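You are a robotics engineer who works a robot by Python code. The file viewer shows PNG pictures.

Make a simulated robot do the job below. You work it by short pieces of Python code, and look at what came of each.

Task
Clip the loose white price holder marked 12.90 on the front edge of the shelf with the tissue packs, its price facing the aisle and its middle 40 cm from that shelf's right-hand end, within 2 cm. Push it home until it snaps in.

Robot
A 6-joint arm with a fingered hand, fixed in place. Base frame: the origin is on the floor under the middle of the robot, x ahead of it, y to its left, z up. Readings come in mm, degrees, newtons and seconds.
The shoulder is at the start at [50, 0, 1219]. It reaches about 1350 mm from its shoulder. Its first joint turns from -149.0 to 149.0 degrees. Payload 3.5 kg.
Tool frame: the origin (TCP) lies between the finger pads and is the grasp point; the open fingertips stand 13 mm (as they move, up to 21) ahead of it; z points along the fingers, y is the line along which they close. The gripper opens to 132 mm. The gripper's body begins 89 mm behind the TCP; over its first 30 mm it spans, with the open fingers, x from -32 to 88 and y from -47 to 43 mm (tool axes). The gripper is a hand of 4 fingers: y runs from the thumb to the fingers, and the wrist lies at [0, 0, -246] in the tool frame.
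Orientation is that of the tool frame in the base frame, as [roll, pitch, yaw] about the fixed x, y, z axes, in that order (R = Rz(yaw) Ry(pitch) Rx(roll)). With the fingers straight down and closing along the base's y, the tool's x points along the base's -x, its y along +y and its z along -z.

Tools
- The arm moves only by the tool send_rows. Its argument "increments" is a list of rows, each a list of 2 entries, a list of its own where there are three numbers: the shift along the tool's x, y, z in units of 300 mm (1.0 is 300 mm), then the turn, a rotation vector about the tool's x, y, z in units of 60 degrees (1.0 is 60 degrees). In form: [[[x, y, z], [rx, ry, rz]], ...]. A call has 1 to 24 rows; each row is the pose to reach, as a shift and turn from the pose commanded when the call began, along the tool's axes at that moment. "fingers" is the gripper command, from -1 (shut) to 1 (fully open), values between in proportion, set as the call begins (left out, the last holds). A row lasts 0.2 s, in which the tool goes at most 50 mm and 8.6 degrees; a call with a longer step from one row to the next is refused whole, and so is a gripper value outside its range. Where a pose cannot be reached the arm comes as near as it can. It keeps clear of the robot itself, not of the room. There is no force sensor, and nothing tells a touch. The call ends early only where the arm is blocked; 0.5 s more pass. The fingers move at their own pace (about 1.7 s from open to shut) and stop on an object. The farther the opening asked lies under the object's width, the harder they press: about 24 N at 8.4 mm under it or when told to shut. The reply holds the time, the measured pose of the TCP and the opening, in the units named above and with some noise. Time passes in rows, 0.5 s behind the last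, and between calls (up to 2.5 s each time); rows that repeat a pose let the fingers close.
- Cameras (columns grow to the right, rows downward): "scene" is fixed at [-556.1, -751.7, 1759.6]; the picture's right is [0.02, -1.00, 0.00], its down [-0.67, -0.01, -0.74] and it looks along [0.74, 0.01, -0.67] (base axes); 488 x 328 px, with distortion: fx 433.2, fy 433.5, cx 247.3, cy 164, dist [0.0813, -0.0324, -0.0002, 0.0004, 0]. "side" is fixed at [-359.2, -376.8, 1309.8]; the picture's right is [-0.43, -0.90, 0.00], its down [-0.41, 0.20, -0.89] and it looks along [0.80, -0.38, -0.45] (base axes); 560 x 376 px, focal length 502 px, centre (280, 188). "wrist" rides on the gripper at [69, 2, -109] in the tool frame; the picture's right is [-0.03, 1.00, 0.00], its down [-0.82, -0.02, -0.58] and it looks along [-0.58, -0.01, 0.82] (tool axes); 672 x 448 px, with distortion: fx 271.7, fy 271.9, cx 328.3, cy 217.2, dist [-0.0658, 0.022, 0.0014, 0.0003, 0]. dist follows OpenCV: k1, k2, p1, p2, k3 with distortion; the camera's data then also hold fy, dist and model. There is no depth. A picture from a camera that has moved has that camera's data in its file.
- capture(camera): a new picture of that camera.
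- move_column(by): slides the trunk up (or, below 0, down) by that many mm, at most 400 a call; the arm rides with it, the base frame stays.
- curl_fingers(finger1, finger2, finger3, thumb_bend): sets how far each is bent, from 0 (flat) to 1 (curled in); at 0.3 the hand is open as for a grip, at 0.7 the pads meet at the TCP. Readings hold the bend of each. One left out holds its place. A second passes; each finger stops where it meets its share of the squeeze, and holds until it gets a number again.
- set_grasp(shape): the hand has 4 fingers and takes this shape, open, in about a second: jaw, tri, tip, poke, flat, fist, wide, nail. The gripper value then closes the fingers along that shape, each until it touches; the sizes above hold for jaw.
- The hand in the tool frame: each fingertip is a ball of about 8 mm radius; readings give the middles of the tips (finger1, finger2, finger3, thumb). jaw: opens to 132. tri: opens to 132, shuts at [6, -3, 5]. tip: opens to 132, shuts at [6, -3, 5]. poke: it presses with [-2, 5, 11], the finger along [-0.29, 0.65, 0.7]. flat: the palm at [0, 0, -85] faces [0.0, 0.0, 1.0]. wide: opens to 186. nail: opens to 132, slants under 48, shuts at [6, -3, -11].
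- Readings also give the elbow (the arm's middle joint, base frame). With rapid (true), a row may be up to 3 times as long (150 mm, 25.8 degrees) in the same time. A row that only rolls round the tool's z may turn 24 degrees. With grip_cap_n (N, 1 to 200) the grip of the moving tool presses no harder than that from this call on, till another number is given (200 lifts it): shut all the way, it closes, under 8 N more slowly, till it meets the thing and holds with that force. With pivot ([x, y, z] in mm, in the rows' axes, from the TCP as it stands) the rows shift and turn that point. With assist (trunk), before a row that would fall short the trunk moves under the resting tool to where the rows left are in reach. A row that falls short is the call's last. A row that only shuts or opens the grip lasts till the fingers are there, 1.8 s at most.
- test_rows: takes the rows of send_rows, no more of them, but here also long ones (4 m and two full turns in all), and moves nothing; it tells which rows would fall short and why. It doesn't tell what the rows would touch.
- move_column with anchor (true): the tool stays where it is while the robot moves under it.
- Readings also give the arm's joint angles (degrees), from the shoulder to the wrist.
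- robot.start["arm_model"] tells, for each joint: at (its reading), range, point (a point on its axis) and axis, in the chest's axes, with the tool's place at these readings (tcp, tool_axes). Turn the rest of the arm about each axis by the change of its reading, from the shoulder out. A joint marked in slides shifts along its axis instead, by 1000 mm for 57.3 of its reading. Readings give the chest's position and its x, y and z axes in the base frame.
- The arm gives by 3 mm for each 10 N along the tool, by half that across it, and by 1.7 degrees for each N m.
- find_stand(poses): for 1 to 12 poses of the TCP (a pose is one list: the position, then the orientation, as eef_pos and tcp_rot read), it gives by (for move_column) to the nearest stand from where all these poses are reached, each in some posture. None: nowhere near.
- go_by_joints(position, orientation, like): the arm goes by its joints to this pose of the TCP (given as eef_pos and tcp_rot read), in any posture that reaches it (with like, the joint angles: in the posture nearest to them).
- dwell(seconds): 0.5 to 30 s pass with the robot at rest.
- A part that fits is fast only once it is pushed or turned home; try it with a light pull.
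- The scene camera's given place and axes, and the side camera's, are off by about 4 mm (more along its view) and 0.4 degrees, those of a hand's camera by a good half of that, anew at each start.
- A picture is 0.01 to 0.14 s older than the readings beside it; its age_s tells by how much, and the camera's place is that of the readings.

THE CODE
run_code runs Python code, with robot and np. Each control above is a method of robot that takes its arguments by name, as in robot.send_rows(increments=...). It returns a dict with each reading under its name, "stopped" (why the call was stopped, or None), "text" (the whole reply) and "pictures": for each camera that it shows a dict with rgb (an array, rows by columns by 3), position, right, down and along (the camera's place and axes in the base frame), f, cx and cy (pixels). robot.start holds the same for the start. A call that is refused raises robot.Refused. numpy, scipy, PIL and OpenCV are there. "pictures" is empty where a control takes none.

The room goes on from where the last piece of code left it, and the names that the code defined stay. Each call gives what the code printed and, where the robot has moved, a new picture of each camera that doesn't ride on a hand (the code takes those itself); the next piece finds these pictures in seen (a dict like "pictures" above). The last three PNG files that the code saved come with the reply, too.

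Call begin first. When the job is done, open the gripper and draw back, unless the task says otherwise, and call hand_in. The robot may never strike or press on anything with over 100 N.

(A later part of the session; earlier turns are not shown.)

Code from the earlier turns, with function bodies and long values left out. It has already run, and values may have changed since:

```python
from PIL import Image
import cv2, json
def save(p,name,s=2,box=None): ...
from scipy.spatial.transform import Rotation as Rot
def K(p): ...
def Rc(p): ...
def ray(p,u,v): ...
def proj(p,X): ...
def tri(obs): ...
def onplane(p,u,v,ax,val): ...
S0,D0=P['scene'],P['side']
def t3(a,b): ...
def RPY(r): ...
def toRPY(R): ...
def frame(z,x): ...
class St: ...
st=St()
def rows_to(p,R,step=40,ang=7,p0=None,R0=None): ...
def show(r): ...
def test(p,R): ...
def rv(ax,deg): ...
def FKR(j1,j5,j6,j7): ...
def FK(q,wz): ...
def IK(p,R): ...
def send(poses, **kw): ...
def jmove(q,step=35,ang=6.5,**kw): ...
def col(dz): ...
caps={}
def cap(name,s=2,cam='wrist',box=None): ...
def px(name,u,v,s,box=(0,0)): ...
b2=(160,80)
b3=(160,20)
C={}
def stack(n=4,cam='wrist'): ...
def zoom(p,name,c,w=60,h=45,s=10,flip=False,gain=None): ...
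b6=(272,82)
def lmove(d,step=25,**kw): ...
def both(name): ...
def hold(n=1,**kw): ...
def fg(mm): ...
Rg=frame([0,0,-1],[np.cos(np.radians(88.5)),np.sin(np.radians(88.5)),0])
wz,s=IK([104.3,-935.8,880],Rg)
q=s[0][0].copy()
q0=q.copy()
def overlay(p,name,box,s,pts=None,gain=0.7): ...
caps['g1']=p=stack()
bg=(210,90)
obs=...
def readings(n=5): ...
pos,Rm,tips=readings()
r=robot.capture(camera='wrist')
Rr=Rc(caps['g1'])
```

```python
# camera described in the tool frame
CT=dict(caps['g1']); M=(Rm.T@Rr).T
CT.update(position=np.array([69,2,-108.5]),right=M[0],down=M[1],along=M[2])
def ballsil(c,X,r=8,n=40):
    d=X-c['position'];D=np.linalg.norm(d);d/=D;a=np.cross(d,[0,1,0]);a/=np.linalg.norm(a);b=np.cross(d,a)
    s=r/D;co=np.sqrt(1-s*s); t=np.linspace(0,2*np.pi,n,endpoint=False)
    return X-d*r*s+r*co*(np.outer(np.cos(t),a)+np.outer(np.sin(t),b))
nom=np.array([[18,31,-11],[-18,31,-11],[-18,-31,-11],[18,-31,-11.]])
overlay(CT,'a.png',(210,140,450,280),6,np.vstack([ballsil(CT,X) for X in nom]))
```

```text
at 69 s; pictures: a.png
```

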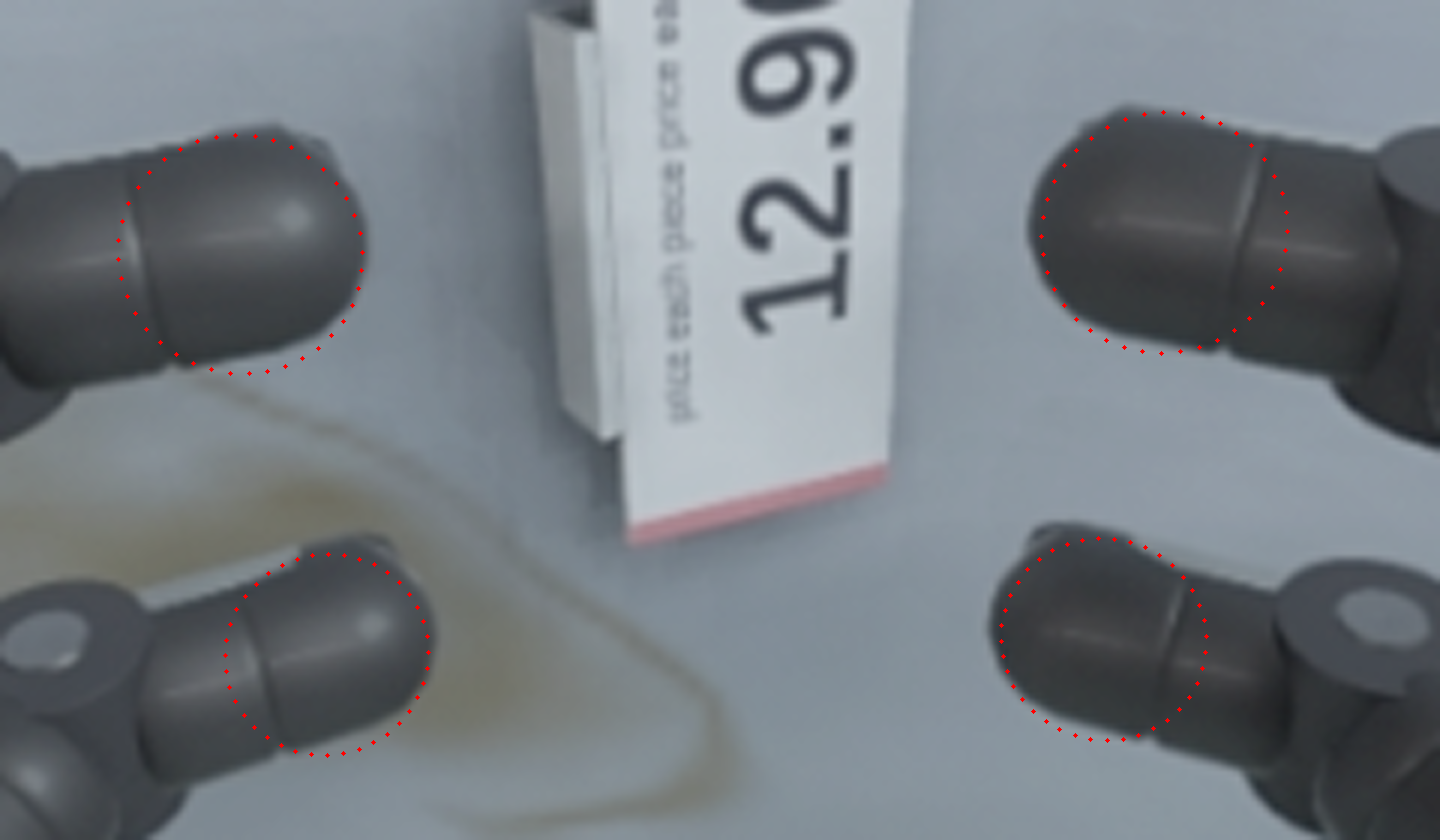

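```python
lmove([1.7,-2.2])
col(-31)
caps['g2']=p=stack()
overlay(p,'g2.png',(210,90,450,300),5,np.array([C[k][0] for k in C]))
print(st.last['fingertips'],p['position'])
```

```text
t 69.5 pos [104.5, -936.2, 836.2] rot [-180.0, -0.4, 88.6] gap 47.5 j [86.7, 0.0, 12.3, 13.9, 0.0, -90.3, -85.2] trunk [-746.0, 224.0] stopped None
  err [-1.5  1.8  1.2] 0.41
t 70.4 pos [104.8, -933.4, 802.8] rot [-180.0, -0.4, 88.6] gap 47.5 j [86.7, 0.0, 12.3, 13.9, 0.0, -90.3, -85.2] trunk [-715.0, 255.0] stopped None
  err [-1.2  4.6 -1.2]
[[17.9, 30.9, -10.8], [-18.6, 30.5, -11.0], [-18.5, -31.0, -11.4], [18.4, -31.6, -10.6]] [ 108.5 -865.4  911.4]
at 70 s; pictures: scene, side, g2.png
```

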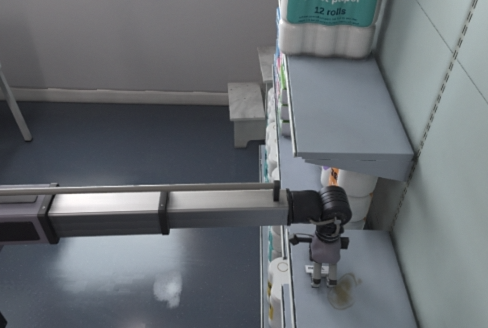

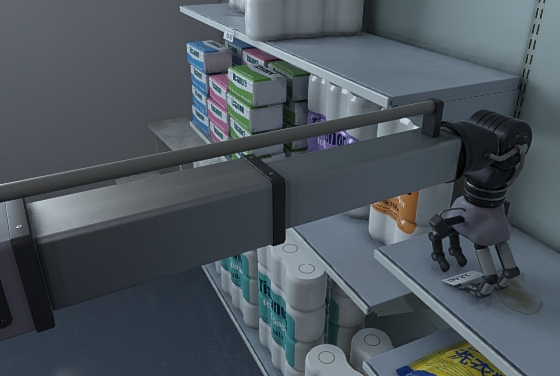

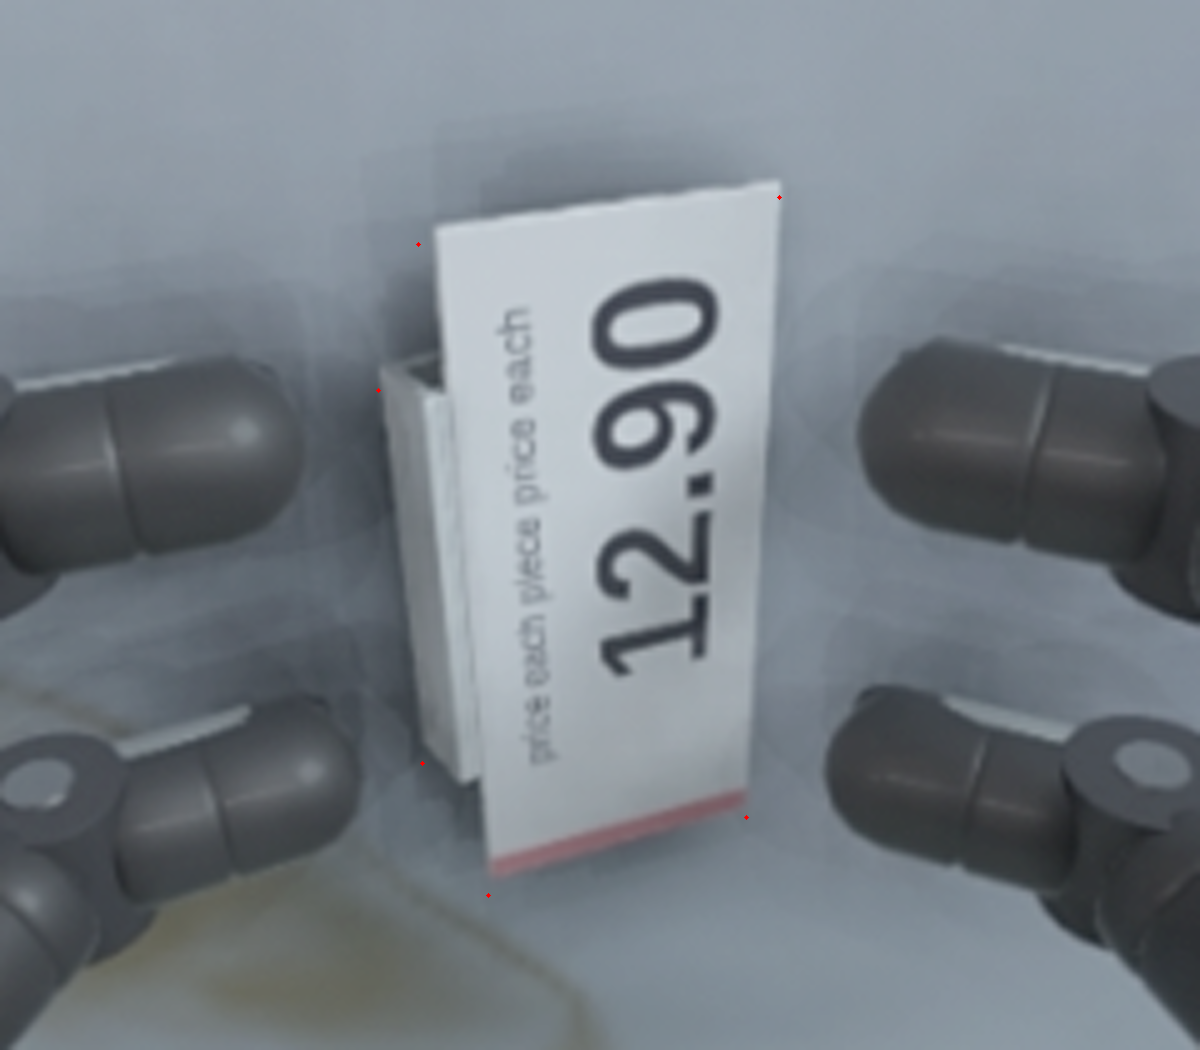

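```python
from scipy.optimize import least_squares
from scipy.ndimage import map_coordinates, gaussian_filter
def gray(p): return p['rgb'].astype(float).mean(2)
def edgepts(g,a,b,n=25,w=3.0,t0=.1,t1=.9,sign=0):
    a=np.array(a,float);b=np.array(b,float);d=(b-a)/np.linalg.norm(b-a);nn=np.array([-d[1],d[0]]);out=[]
    s=np.arange(-w,w+.01,.1)
    for t in np.linspace(t0,t1,n):
        c=a+(b-a)*t
        v=np.mean([map_coordinates(g,[(c[1]+k*d[1]+s*nn[1]),(c[0]+k*d[0]+s*nn[0])],order=3,mode='nearest') for k in (-1,0,1)],0)
        dv=np.gradient(v); dv=np.abs(dv) if sign==0 else dv*sign
        i=np.argmax(dv); out.append(c+s[i]*nn)
    return np.array(out)
def corners(uvs,s,box): return np.array([[box[0]+(u+.5)/s-.5,box[1]+(v+.5)/s-.5] for u,v in uvs])
def plate(W=70,H=30): return np.array([[W/2,0,0],[W/2,-H,0],[-W/2,-H,0],[-W/2,0,0.]]) # TR BR BL TL ; x right,y up,z normal
def pnp(uv,W=70,H=30,x0=None):
    def f(x): return (proj(CT,plate(W,H)@Rot.from_rotvec(x[3:]).as_matrix().T+x[:3])-uv).ravel()
    if x0 is None:
        Rp=np.array([[1,0,0],[0,-.927,-.375],[0,.375,-.927]]).T
        x0=np.r_[0,-11,-8,Rot.from_matrix(Rp).as_rotvec()]
    s=least_squares(f,x0); return s.x,np.abs(s.fun).max()
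u1=corners([(490,139),(767,108),(740,652),(524,705)],5,bg); u2=corners([(436,226),(780,180),(747,806),(490,879)],5,bg)
for W,H in [(70,30),(72,30),(70,31),(68,30)]:
    for u in (u1,u2):
        x,e=pnp(u,W,H); Rp=Rot.from_rotvec(x[3:]).as_matrix(); print(W,H,x[:3].round(1),Rp[:,0].round(3),Rp[:,1].round(3),'bottom',(x[:3]-H*Rp[:,1]).round(1),round(e,2))
```

```text
70 30 [-2.1 -9.1 26.7] [1.    0.006 0.001] [ 0.006 -0.938 -0.346] bottom [-2.3 19.  37.1] 0.14
70 30 [ -0.3 -11.2  -5.1] [1.    0.005 0.014] [ 0.01  -0.934 -0.358] bottom [-0.6 16.8  5.7] 0.31
72 30 [-3.5 -9.2 28.8] [ 1.     0.006 -0.027] [-0.003 -0.945 -0.327] bottom [-3.4 19.1 38.6] 0.36
72 30 [ -1.5 -11.4  -3.6] [ 1.     0.005 -0.011] [ 0.001 -0.939 -0.344] bottom [-1.5 16.8  6.7] 0.68
70 31 [-2.8 -9.3 28.5] [0.999 0.007 0.033] [ 0.019 -0.929 -0.371] bottom [-3.4 19.4 40. ] 0.22
70 31 [ -1.  -11.5  -3.5] [0.999 0.006 0.042] [ 0.021 -0.927 -0.375] bottom [-1.7 17.2  8.1] 0.17
68 30 [-0.7 -9.  24.4] [1.    0.007 0.029] [ 0.017 -0.93  -0.368] bottom [-1.2 18.9 35.5] 0.19
68 30 [  1.  -11.1  -6.7] [0.999 0.006 0.039] [ 0.02  -0.928 -0.373] bottom [ 0.5 16.7  4.5] 0.14
at 70 s; pictures: none, as the robot has not moved
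```

```python
def track(p0,p1,c,h=8,R=12):
    g0=gray(p0).astype(np.float32);g1=gray(p1).astype(np.float32)
    u,v=int(round(c[0])),int(round(c[1]))
    s=4
    T=cv2.resize(g0[v-h:v+h+1,u-h:u+h+1],None,fx=s,fy=s,interpolation=cv2.INTER_CUBIC); I=cv2.resize(g1[v-h-R:v+h+R+1,u-h-R:u+h+R+1],None,fx=s,fy=s,interpolation=cv2.INTER_CUBIC)
    m=cv2.matchTemplate(I,T,cv2.TM_CCOEFF_NORMED); j,i=np.unravel_index(m.argmax(),m.shape)
    return np.array([i/s-R,j/s-R])
fpts=[(263,176),(390,176),(275,243),(383,243)]
p0=caps['g2']
for dz in (-6,-1.5,-1.5):
    col(dz); p=stack(2)
    d=np.array([track(p0,p,c,5) for c in u2]); x,e=pnp(u2+d)
    print('plate',x[:3].round(1),round(e,2),'fingers',[track(p0,p,c,9,5).tolist() for c in fpts],st.last['fingertips'])
overlay(p,'g3.png',(210,90,450,300),5)
```

```text
t 71.0 pos [105.0, -934.4, 797.2] rot [-180.0, -0.3, 88.6] gap 47.5 j [86.7, 0.0, 12.3, 13.9, 0.0, -90.2, -85.2] trunk [-709.0, 261.0] stopped None
  err [-1.   3.6 -0.8]
plate [ -0.1 -11.9 -10.9] 3.26 fingers [[0.25, 0.25], [-0.25, -0.75], [0.0, 0.75], [-0.5, -0.25]] [[17.9, 30.9, -10.8], [-18.6, 30.5, -11.0], [-18.5, -31.0, -11.4], [18.4, -31.6, -10.6]]
t 71.5 pos [105.1, -934.3, 796.8] rot [-180.0, -0.3, 88.6] gap 48.1 j [86.7, 0.0, 12.3, 13.9, 0.0, -90.2, -85.2] trunk [-708.0, 262.0] stopped None
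  err [-0.9  3.7  0.3]
plate [ -0.3 -11.5 -11.1] 1.25 fingers [[0.25, 0.0], [-0.5, -0.25], [0.0, 1.0], [-0.25, 0.0]] [[17.9, 30.9, -10.8], [-18.6, 30.5, -11.0], [-18.5, -31.0, -11.4], [18.4, -31.6, -10.6]]
t 72.3 pos [104.2, -933.6, 796.7] rot [179.8, -0.1, 88.6] gap 45.4 j [86.7, 0.0, 12.3, 13.9, 0.1, -90.1, -85.2] trunk [-706.0, 264.0] stopped None
  err [-1.8  4.4  1.7]
plate [ -0.3 -11.5 -11.7] 1.14 fingers [[0.0, 0.75], [-0.25, 0.25], [-0.5, 1.75], [-0.25, 0.75]] [[17.6, 30.8, -11.8], [-18.2, 30.3, -11.4], [-18.4, -31.0, -12.5], [18.4, -31.6, -10.6]]
at 72 s; pictures: scene, side, g3.png
```

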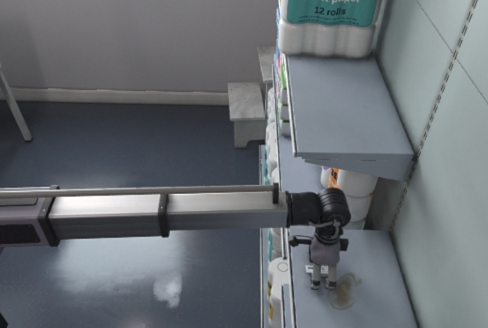

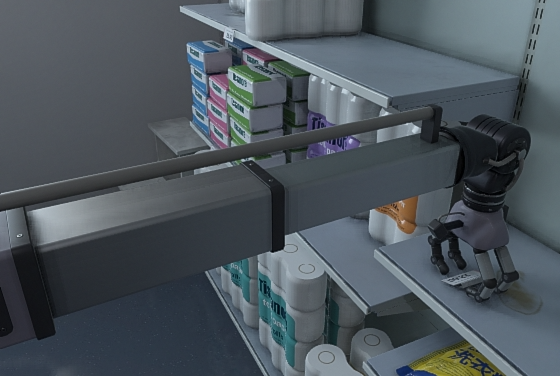

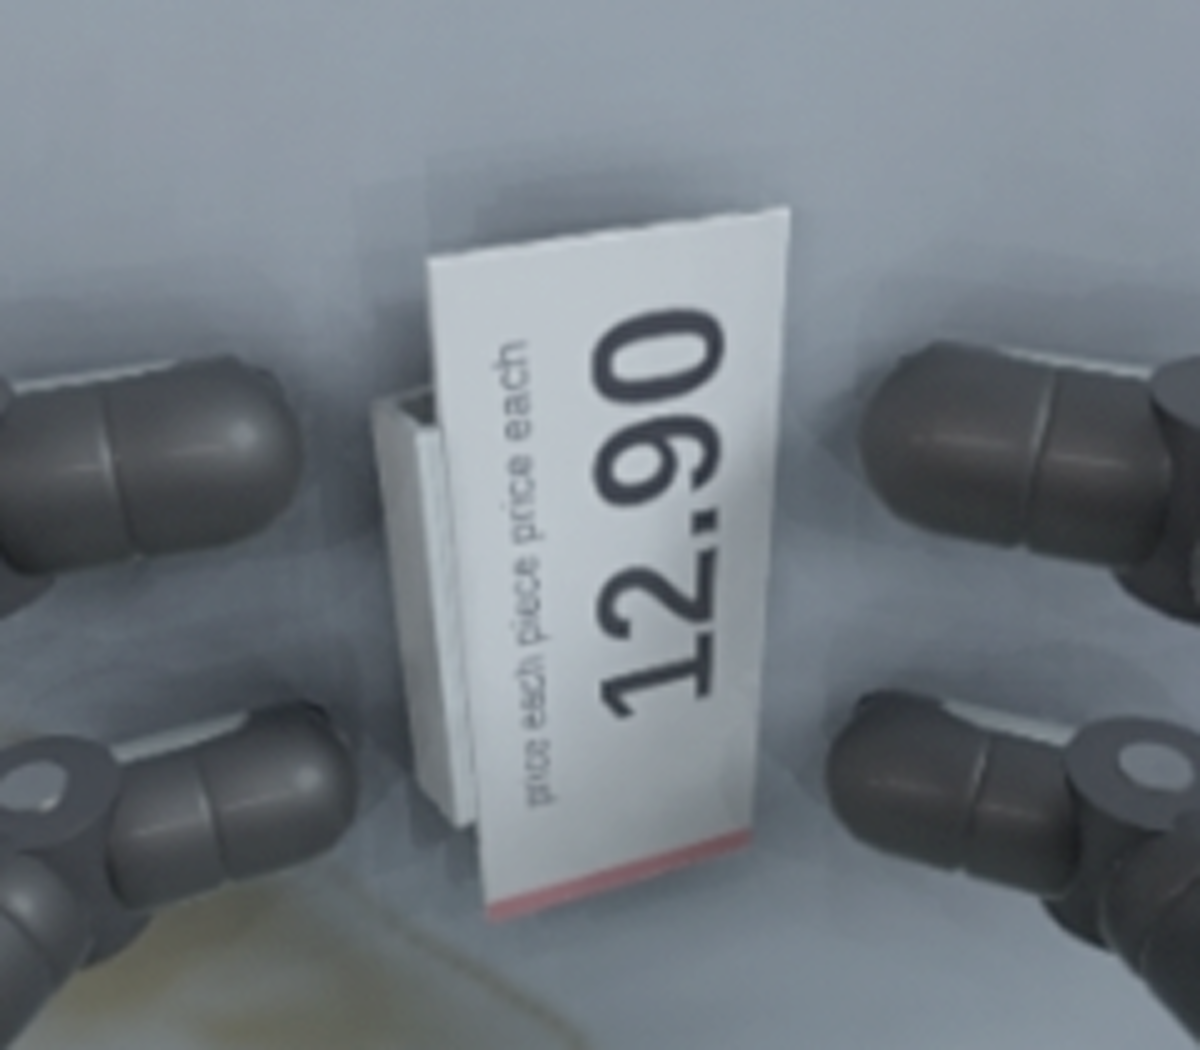

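```python
r=hold(8,fingers=-1,grip_cap_n=5); show(r)
caps['g4']=p=stack(); overlay(p,'g4.png',(210,90,450,300),5)
```

```text
gap 31.2 bend [0.67, 0.67, 0.67, 0.49] tips [[17.3, 22.5, -12.1], [-18.3, 22.5, -11.7], [-18.2, -21.9, -11.9], [17.9, -23.1, -11.9]] None
t 74.1 pos [103.9, -933.5, 795.2] rot [179.9, -0.2, 88.6] gap 31.2 j [86.7, 0.0, 12.3, 13.9, 0.1, -90.3, -85.3] trunk [-706.0, 264.0] stopped None
at 74 s; pictures: scene, side, g4.png
```

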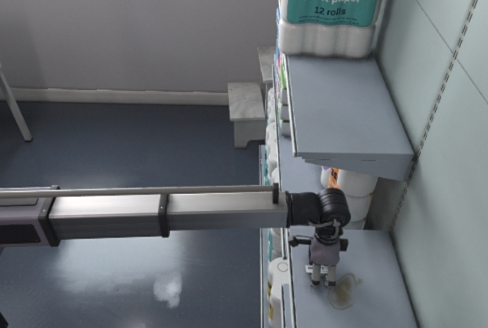

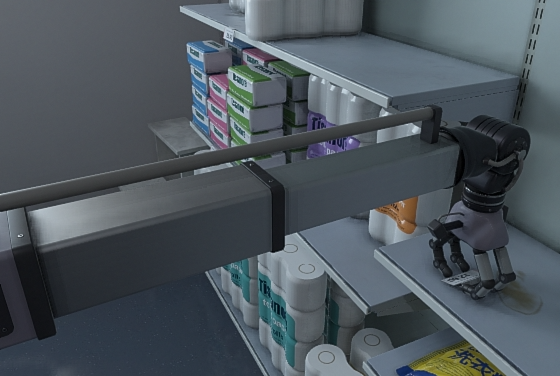

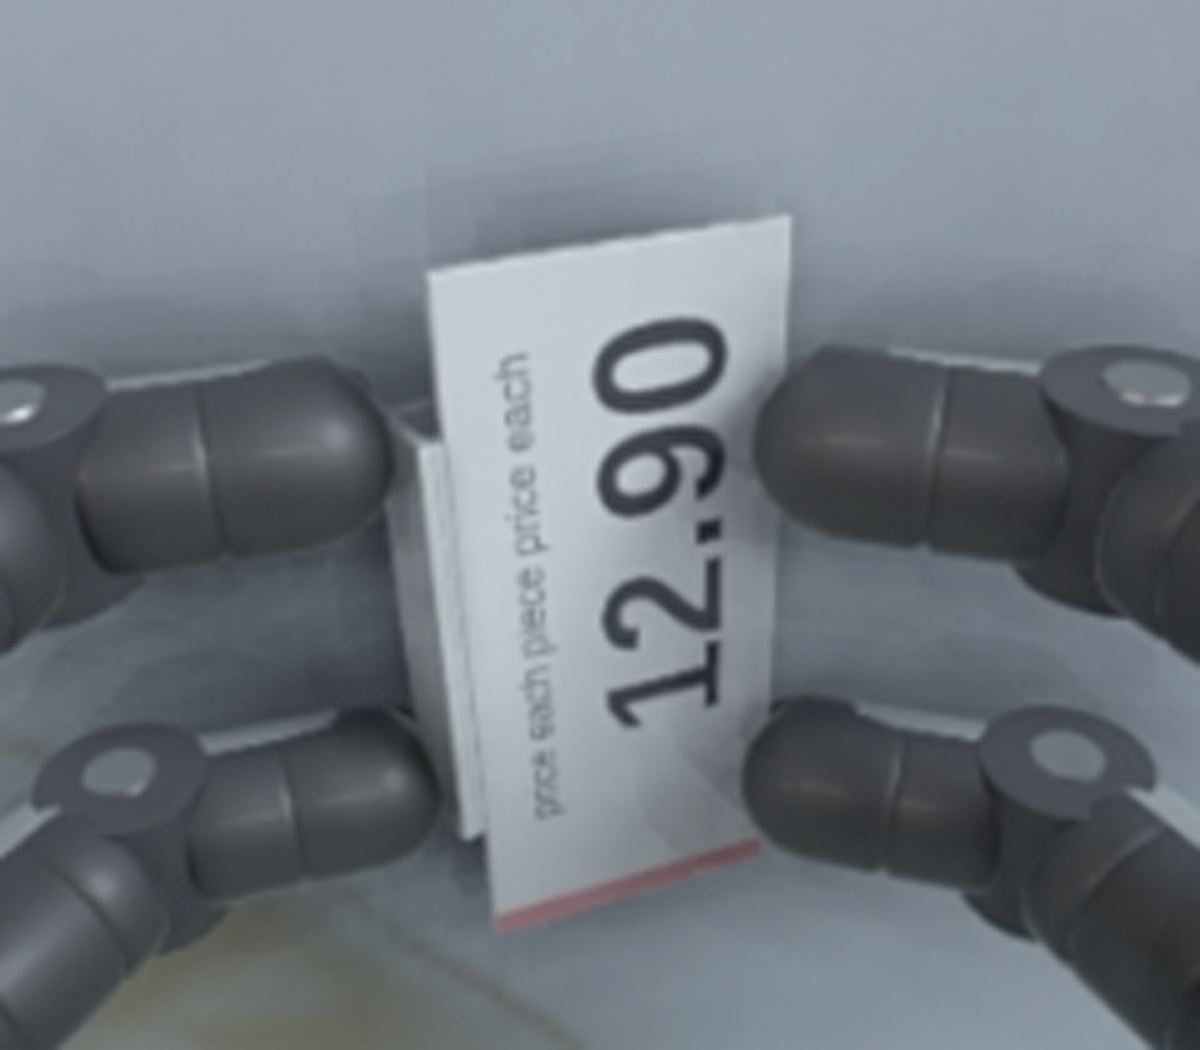

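```python
r=hold(4)
col(4); col(6)
print(st.last['fingertips'],st.last['finger_gap'])
caps['g5']=p=stack(); overlay(p,'g5.png',(210,90,450,300),5)
```

```text
gap 31.2 bend [0.67, 0.67, 0.67, 0.49] tips [[17.3, 22.5, -12.1], [-18.3, 22.5, -11.7], [-18.2, -21.9, -11.9], [17.9, -23.1, -11.9]] None
t 75.6 pos [103.0, -933.9, 800.0] rot [-180.0, -0.4, 88.6] gap 30.9 j [86.7, 0.0, 12.3, 13.9, 0.0, -90.3, -85.2] trunk [-710.0, 260.0] stopped None
  err [-3.   4.1  1. ]
t 76.3 pos [104.2, -933.5, 805.1] rot [-180.0, -0.4, 88.6] gap 30.3 j [86.7, 0.0, 12.3, 13.9, 0.0, -90.3, -85.2] trunk [-716.0, 254.0] stopped None
  err [-1.8  4.5  0.1]
[[17.6, 22.6, -11.1], [-18.3, 22.5, -11.7], [-18.2, -21.9, -11.9], [17.9, -23.1, -11.9]] 30.3
at 76 s; pictures: scene, side, g5.png
```

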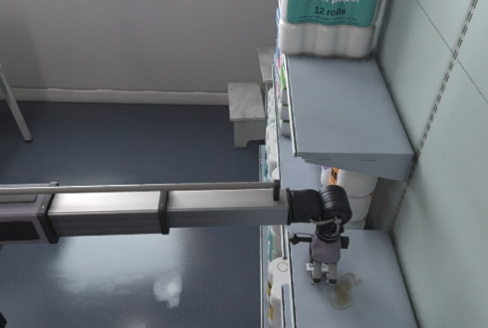

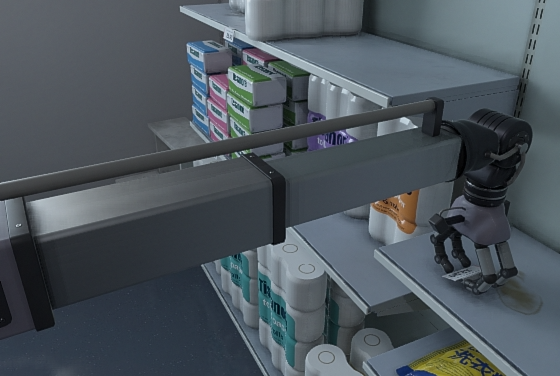

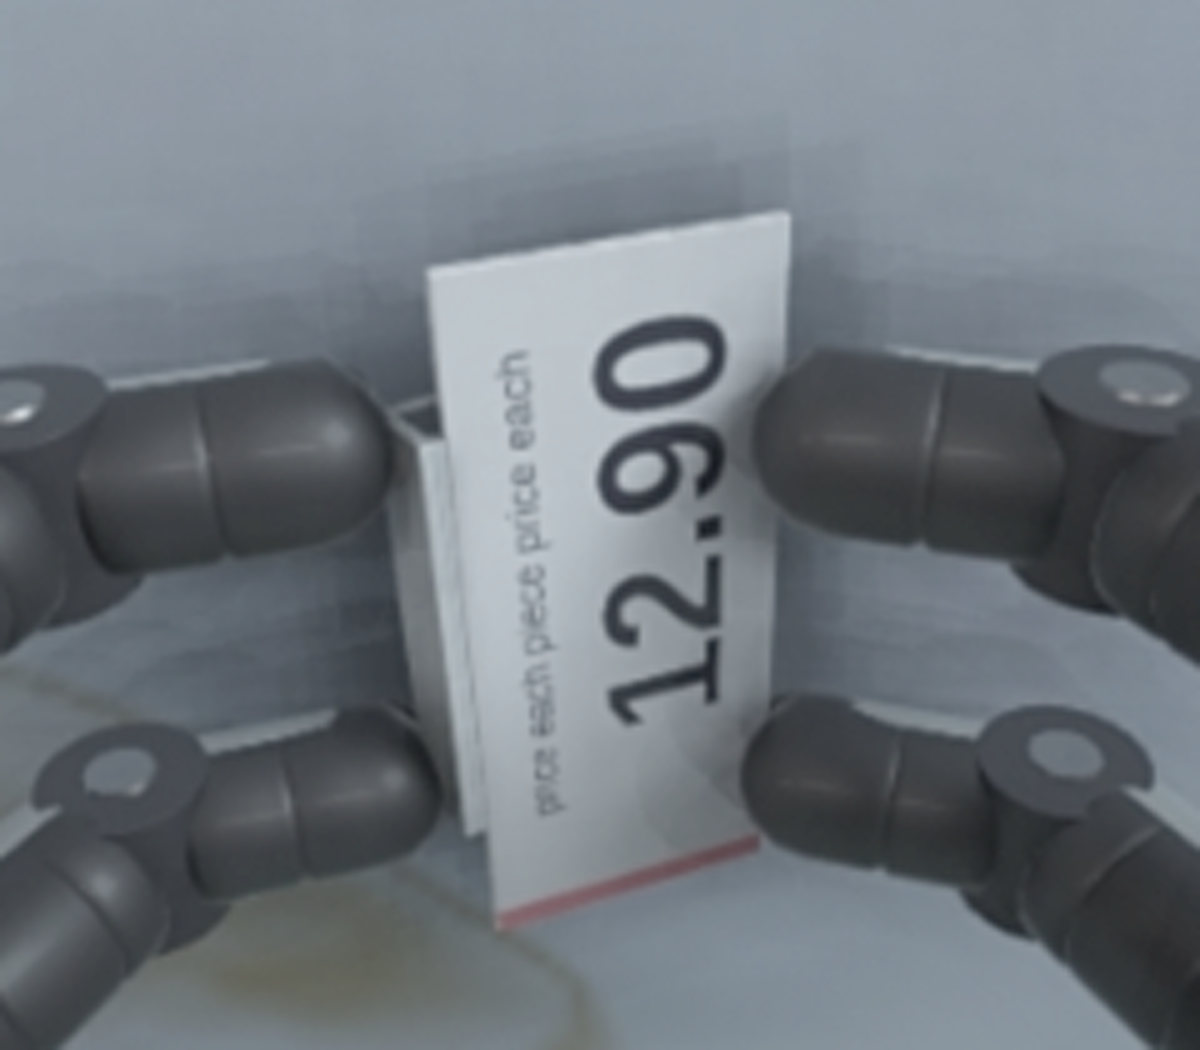

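```python
def fitplate(p,uv0):
    g=gray(p); g=gaussian_filter(g,0.5)
    TR,BR,BL,TL=uv0
    # edge points: right end, left end, top wings, bottom edge parts
    E=[(0,1,edgepts(g,TR,BR,15,2.5,.12,.88)),(3,2,edgepts(p['rgb'][:,:,0].astype(float),TL,BL,15,1.5,.12,.88,)),
       (0,3,edgepts(g,TR,TL,8,2.5,.04,.17)),(0,3,edgepts(g,TR,TL,4,2.5,.9,.96)),
       (1,2,edgepts(g,BR,BL,8,2.5,.04,.2)),(1,2,edgepts(g,BR,BL,8,2.5,.56,.72))]
    x0,_=pnp(uv0)
    def f(x):
        P=plate()@Rot.from_rotvec(x[3:]).as_matrix().T+x[:3]; out=[]
        for i,j,e in E:
            n=np.cross(P[i]-CT['position'],P[j]-CT['position']); n/=np.linalg.norm(n)
            out+=[272*n@ray(CT,*u)[1] for u in e]
        return np.array(out)
    s=least_squares(f,x0,loss='soft_l1',f_scale=.3)
    return s.x,E,s.fun
def desc(x):
    Rp=Rot.from_rotvec(x[3:]).as_matrix(); return 'top %s right %s tilt %.1f bottom %s'%(x[:3].round(2),Rp[:,0].round(3),np.degrees(np.arctan2(-Rp[2,1],-Rp[1,1])),(x[:3]-30*Rp[:,1]).round(2))
u5=corners([(427,268),(790,210),(759,848),(498,931)],5,bg)
x,e=pnp(u5); print(desc(x),e)
r=hold(6,fingers=-1,grip_cap_n=9)
caps['g6']=p=stack(); overlay(p,'g6.png',(210,90,450,300),5)
print([track(caps['g5'],p,c,5,5).tolist() for c in u5])
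```

```text
top [ -0.99 -10.73 -12.14] right [ 1.    -0.008  0.004] tilt 21.5 bottom [-0.81 17.18 -1.14] 0.153581262605627
gap 29.4 bend [0.67, 0.67, 0.67, 0.5] tips [[17.9, 20.9, -10.9], [-17.9, 22.1, -10.7], [-18.2, -21.9, -11.9], [17.9, -23.1, -11.9]] None
[[-1.25, 0.0], [-1.0, 0.0], [-1.25, -0.75], [-1.0, -1.0]]
at 78 s; pictures: scene, side, g6.png
```

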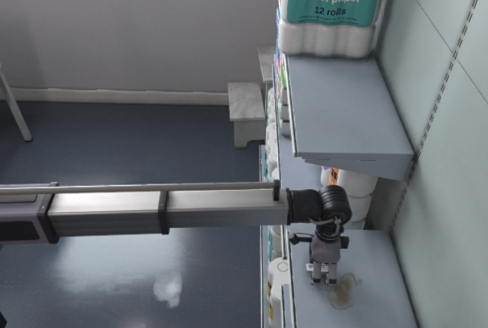

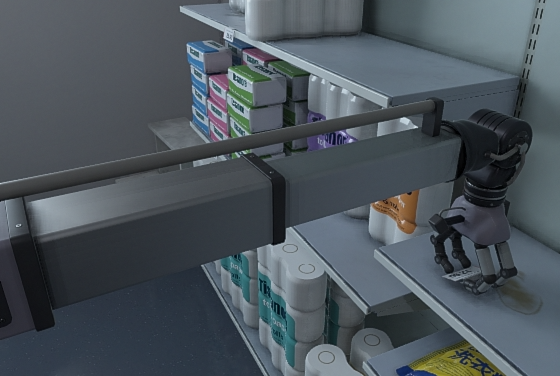

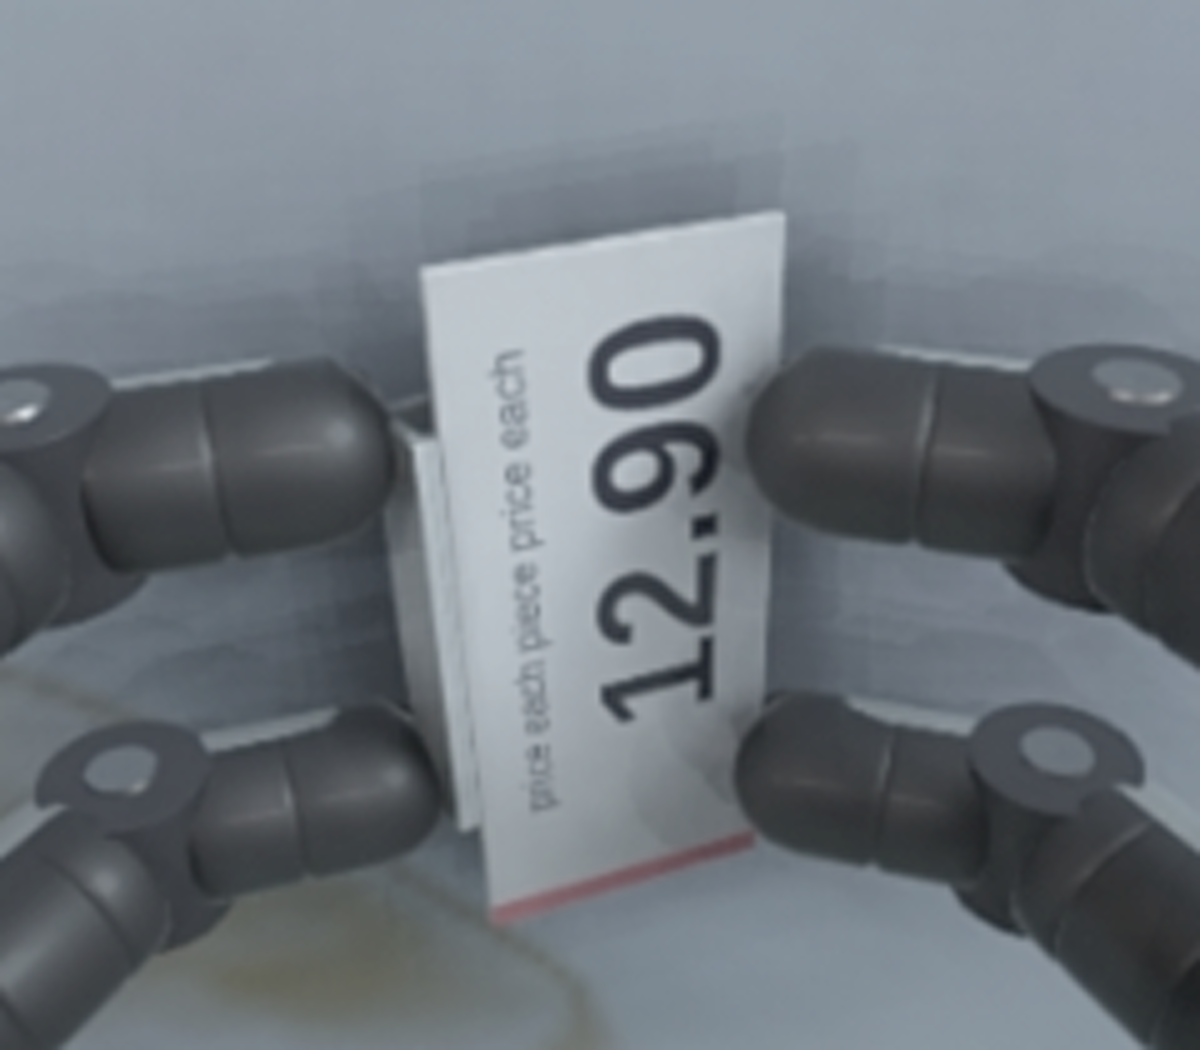

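```python
u6=u5+np.array([track(caps['g5'],caps['g6'],c,5,5) for c in u5])
x,E,res=fitplate(caps['g6'],u6); print(desc(x),res.std())
robot.dwell(seconds=15)
caps['g7']=p=stack()
x,E,res=fitplate(p,u6); print(desc(x),res.std())
print([track(caps['g6'],p,c,5,5).tolist() for c in u6])
overlay(p,'g7.png',(340,140,420,280),8,gain=0.55)
```

```text
top [ -0.59 -11.1  -13.04] right [ 1.    -0.007 -0.009] tilt 22.3 bottom [-0.29 16.67 -1.68] 0.2773344299288577
top [ -0.53 -11.57 -12.62] right [ 1.    -0.007  0.002] tilt 20.9 bottom [-0.34 16.47 -1.94] 0.2131679142632005
[[-1.25, -0.75], [-0.75, 0.0], [0.0, 0.75], [-0.5, 0.0]]
at 93 s; pictures: scene, side, g7.png
```

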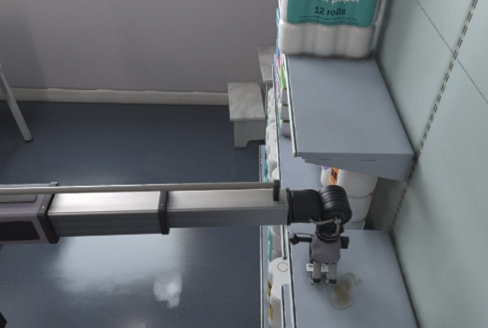

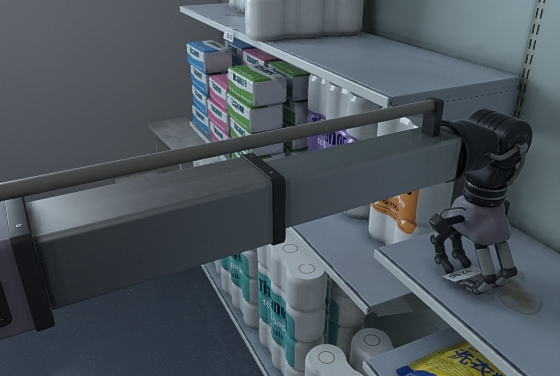

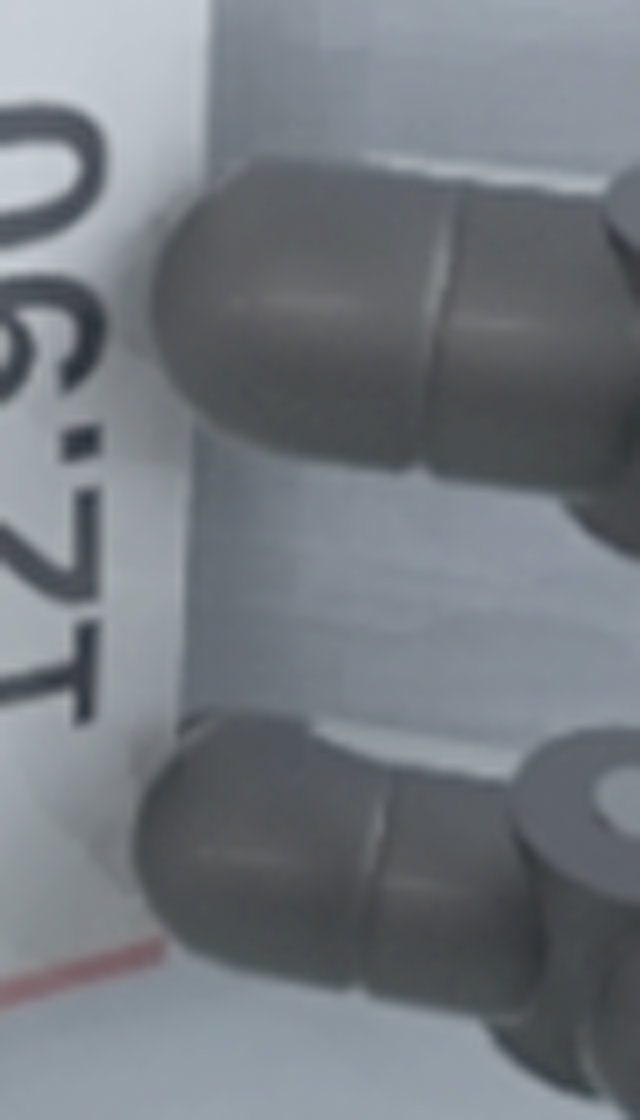

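```python
uc=u6.copy()
def check(p=None,pr=True):
    global uc
    p=stack(3) if p is None else p
    x,E,res=fitplate(p,uc)
    uc=proj(CT,plate()@Rot.from_rotvec(x[3:]).as_matrix().T+x[:3])
    if pr: print(desc(x),round(res.std(),2))
    return x,p
check(caps['g7'])
for i in range(3):
    r=robot.dwell(seconds=10); x,p=check(); print(r['fingertips'],[track(caps['g7'],p,c,9,5).tolist() for c in [(280,178),(370,177),(290,245),(366,245)]])
```

```text
top [ -0.53 -11.57 -12.62] right [ 1.    -0.007  0.002] tilt 20.9 bottom [-0.34 16.47 -1.94] 0.21
top [ -0.59 -12.24 -12.37] right [ 1.    -0.007 -0.003] tilt 19.3 bottom [-0.36 16.07 -2.43] 0.26
[[17.7, 21.7, -12.0], [-18.1, 20.2, -11.7], [-18.2, -23.3, -10.6], [18.5, -23.9, -10.9]] [[-0.75, 0.0], [-0.5, 0.5], [-1.25, -0.5], [-0.5, 0.5]]
top [ -0.1  -12.64 -14.14] right [ 1.    -0.002 -0.021] tilt 23.3 bottom [ 0.21 14.91 -2.27] 1.18
[[18.4, 20.9, -9.5], [-18.4, 16.5, -11.9], [-18.2, -17.3, -11.1], [18.0, -22.1, -9.8]] [[5.0, -1.25], [-1.0, -1.5], [5.0, -3.25], [5.0, 3.0]]
top [ -0.14 -13.01 -14.36] right [ 0.999 -0.007 -0.042] tilt 23.7 bottom [ 0.56 14.46 -2.32] 1.09
[[18.4, 20.9, -9.5], [-18.4, 16.5, -11.9], [-18.2, -17.3, -11.1], [18.1, -19.5, -10.9]] [[5.0, -1.25], [-0.75, -1.5], [5.0, -3.75], [-5.0, 5.0]]
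at 123 s; pictures: scene, side
```

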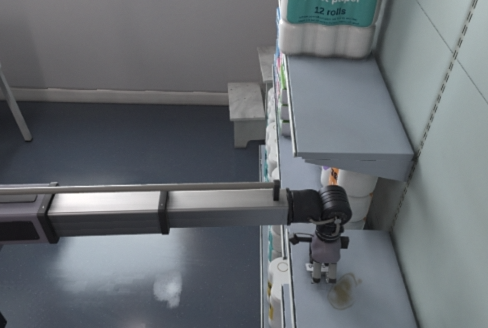

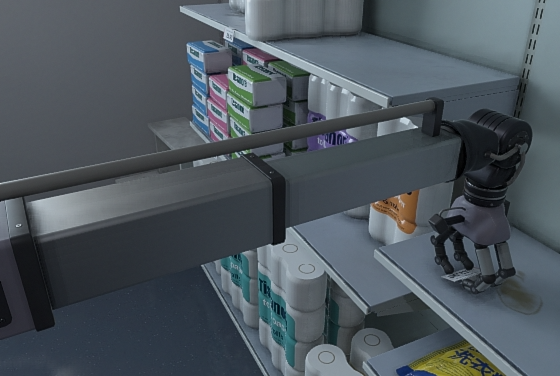

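```python
caps['g8']=p=stack(); overlay(p,'g8.png',(210,90,450,300),5)
s=stack(4,'side'); zoom(s,'z.png',(468,270),w=45,h=35,s=12,gain=.7)
```

```text
z.png box (423, 235, 513, 305) s 12
at 123 s; pictures: g8.png, z.png
```

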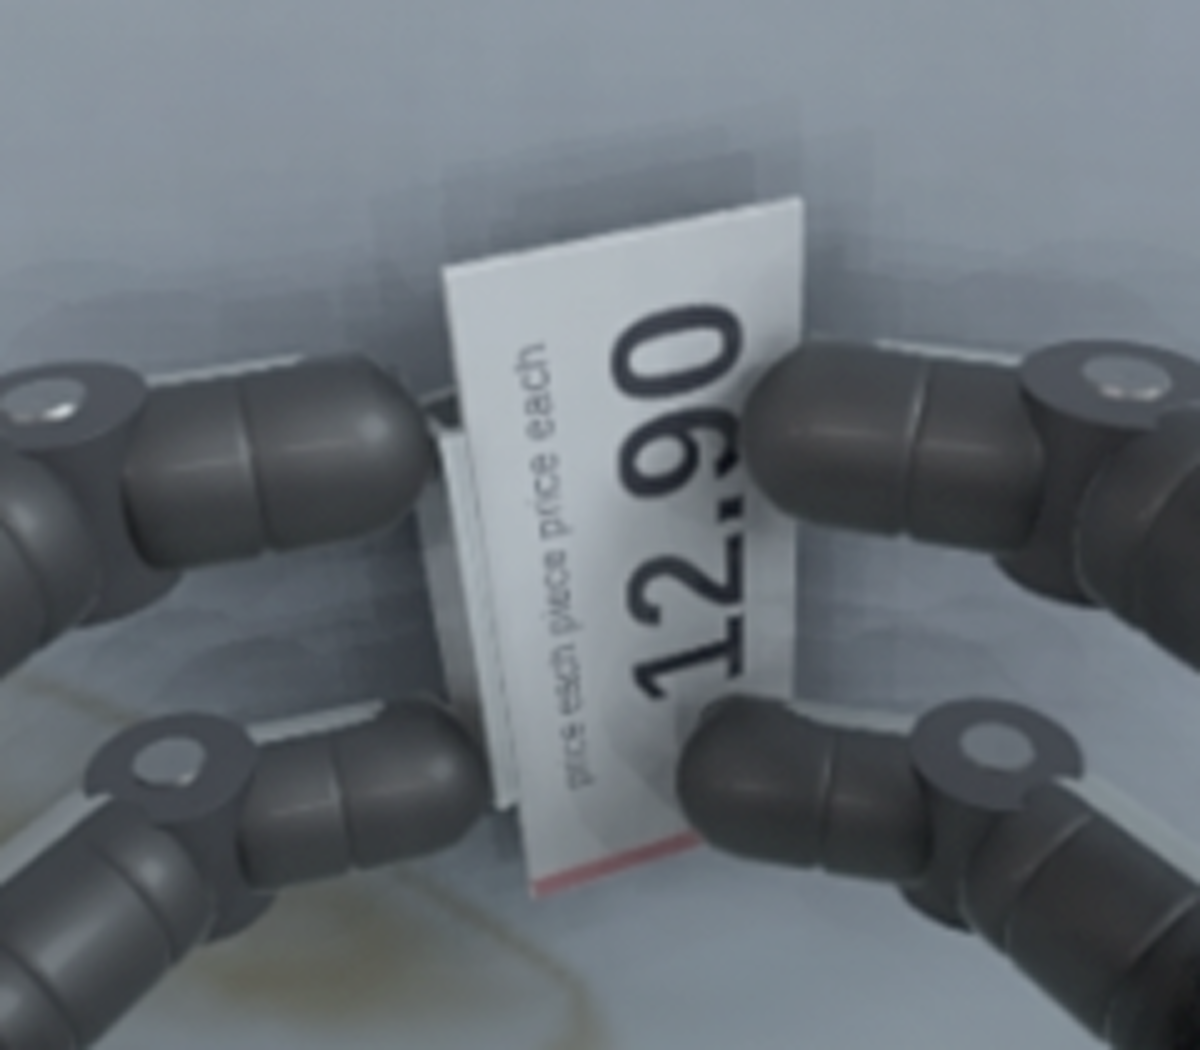

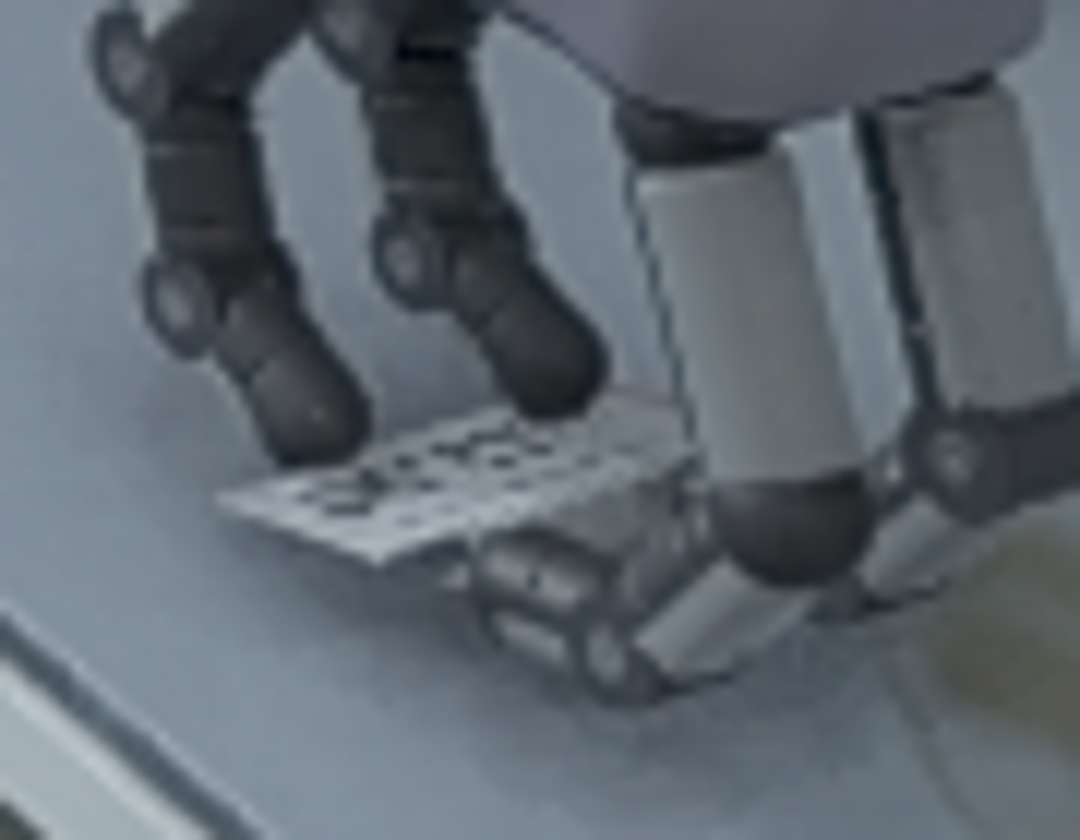

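```python
uc=corners([(443,267),(803,195),(790,818),(534,899)],5,bg)
x,e=pnp(uc); print(desc(x),e)
x,_=check(caps['g8'])
Rp=Rot.from_rotvec(x[3:]).as_matrix(); zb=(x[:3]-30*Rp[:,1])[2]
drop=10-(zb+1.5); print('drop',drop)
col(-max(4,min(9,drop-0.5)))
hold(4,fingers=fg(46))
col(15)
p=stack(); overlay(p,'a.png',(210,90,450,300),5)
```

```text
top [-1.7  -8.54 -8.47] right [ 0.998 -0.046 -0.032] tilt 19.5 bottom [-0.08 19.69  1.54] 0.050855286363884034
top [-1.55 -8.65 -8.8 ] right [ 0.998 -0.044 -0.039] tilt 19.6 bottom [ 0.09 19.57  1.23] 0.35
drop 7.268104439874632
t 123.1 pos [104.2, -934.4, 799.9] rot [180.0, 0.0, 88.6] gap 22.4 j [86.7, 0.0, 12.3, 13.9, 0.0, -90.1, -85.2] trunk [-710.0, 260.0] stopped None
  err [-1.8  3.6  1.7]
gap 47.6 bend [0.59, 0.6, 0.6, 0.42] tips [[17.9, 30.6, -11.0], [-18.0, 31.2, -10.8], [-18.1, -30.9, -11.0], [18.1, -31.2, -10.7]] None
t 125.6 pos [104.6, -933.4, 814.3] rot [-180.0, -0.4, 88.7] gap 47.6 j [86.7, 0.0, 12.3, 13.9, 0.0, -90.3, -85.2] trunk [-725.0, 245.0] stopped None
  err [-1.4  4.6  1.1]
at 126 s; pictures: scene, side, a.png
```

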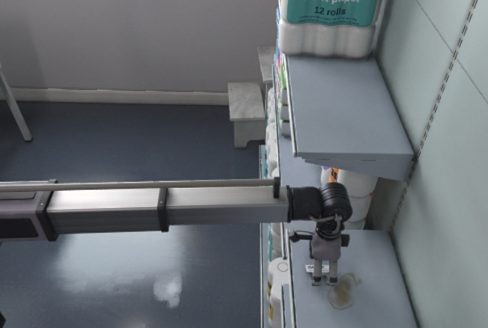

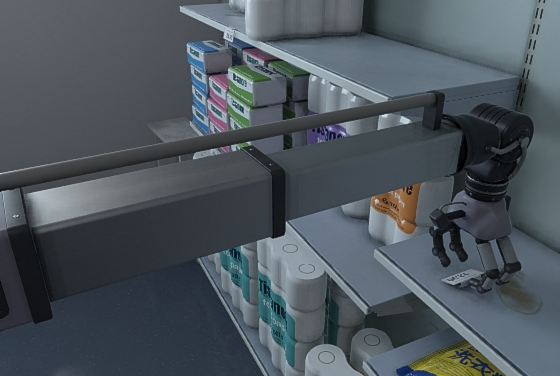

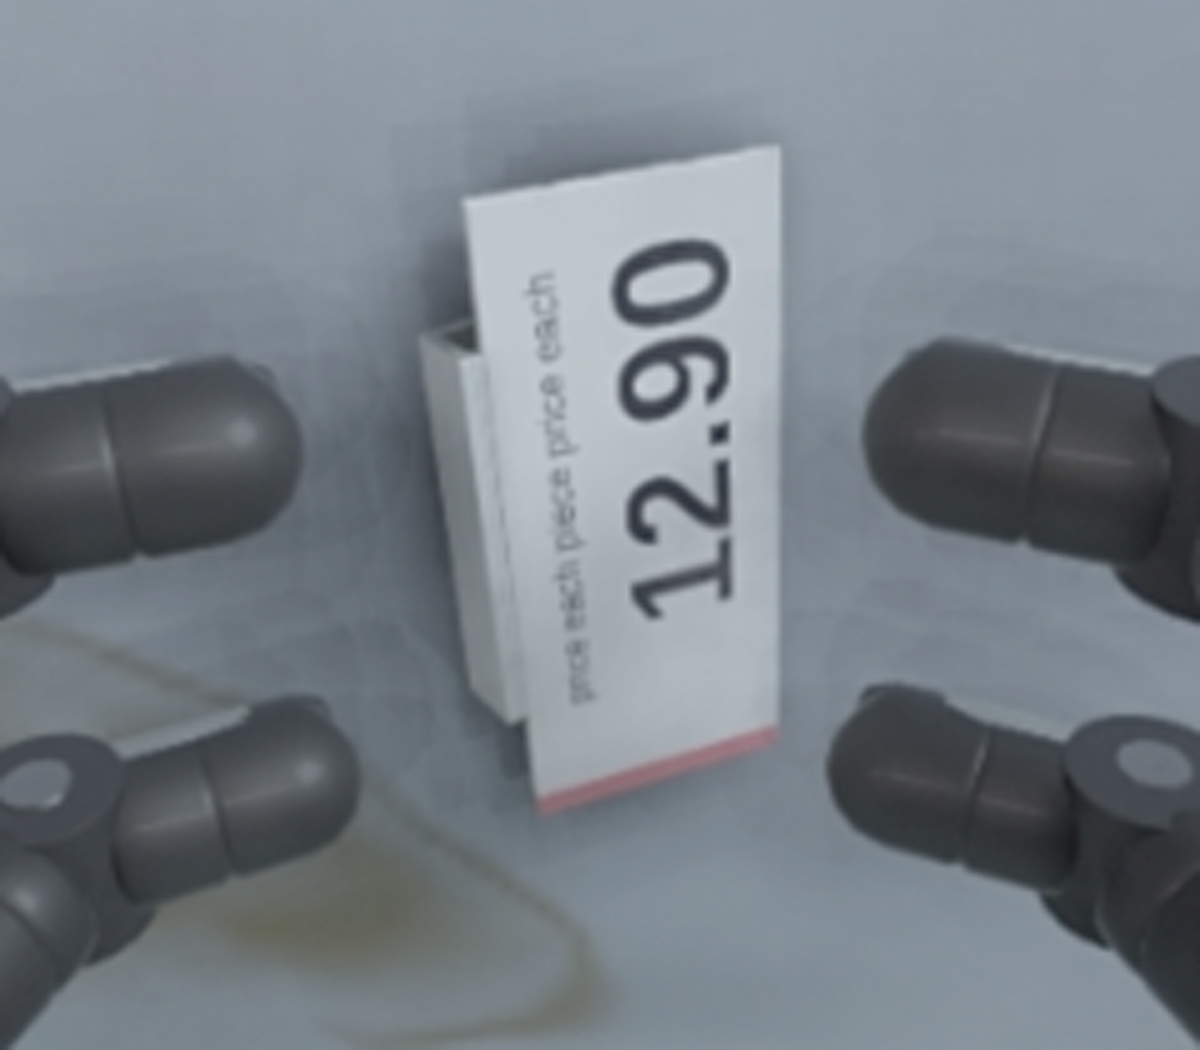

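```python
pA=p
uc=corners([(465,198),(780,144),(778,741),(540,816)],5,bg); x,_=check(pA)
def toworld(x,p=None,R=None):
    p=st.p if p is None else p; R=st.R if R is None else R
    return p+R@x[:3], R@Rot.from_rotvec(x[3:]).as_matrix()
hp,hR=toworld(x); print('holder (commanded frame)',hp.round(1),hR.round(3))
col(25)
def goto(p,R,prefer=None,step=30,ang=6.5,zfirst=None):
    wz,s=IK(p,R); s=[a for a in s if a[1]]; q=min(s,key=lambda a:np.abs(a[0]-st.q)[2:].sum())[0]
    dz=wz-st.wz
    if dz>0.05: col(dz)
    if np.abs(q-st.q).max()>0.02: jmove(q,step,ang)
    if dz<-0.05: col(dz)
def Rt(tilt,yaw=0): return rv([0,0,1],yaw)@frame([0,-np.sin(np.radians(tilt)),-np.cos(np.radians(tilt))],[1,0,0])
goto([90,-880,835],Rt(11))
def wcam(p):
    c=dict(CT); c['rgb']=p['rgb']; c['position']=p['tp']+p['tR']@CT['position']
    for k in ('right','down','along'): c[k]=p['tR']@CT[k]
    return c
caps['n1']=stack(); 
lmove([0,25]); caps['n2']=stack()
lmove([0,25]); caps['n3']=stack()
for n in ('n1','n2','n3'): overlay(caps[n],n+'.png',(180,0,480,300),3.5)
```

```text
top [-1.52 -8.37  5.73] right [ 0.999 -0.043  0.006] tilt 20.6 bottom [-0.37 19.68 16.29] 0.13
holder (commanded frame) [  97.6 -939.3  807.5] [[-0.017 -0.936  0.352]
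 [ 1.    -0.014  0.011]
 [-0.006  0.352  0.936]]
t 126.6 pos [104.5, -933.9, 837.9] rot [-180.0, -0.4, 88.7] gap 47.6 j [86.7, 0.0, 12.3, 13.9, 0.0, -90.3, -85.2] trunk [-750.0, 220.0] stopped None
  err [-1.5  4.1 -0.3]
t 129.8 pos [87.7, -875.4, 842.8] rot [168.8, 0.0, -0.1] gap 47.6 j [87.4, 0.0, 9.3, 10.7, -0.5, -79.0, 2.9] trunk [-750.0, 220.0] stopped None
  err [-2.3  4.6  0. ] 0.22
t 130.5 pos [88.5, -876.1, 835.7] rot [169.0, 0.0, 0.0] gap 47.6 j [87.4, 0.0, 9.3, 10.7, -0.5, -79.0, 2.7] trunk [-742.0, 228.0] stopped None
  err [-1.5  3.9  0.7]
t 131.2 pos [88.3, -849.7, 835.8] rot [168.9, 0.0, 0.0] gap 47.6 j [87.3, 0.0, 8.5, 10.0, -0.5, -78.9, 2.8] trunk [-742.0, 228.0] stopped None
  err [-1.7  5.3  0.8] 0.1
t 131.8 pos [88.3, -825.6, 833.9] rot [168.9, 0.0, 0.0] gap 47.6 j [87.3, 0.0, 7.8, 9.3, -0.5, -78.8, 2.8] trunk [-742.0, 228.0] stopped None
  err [-1.7  4.4 -1.1] 0.1
at 132 s; pictures: scene, side, n1.png, n2.png, n3.png
```

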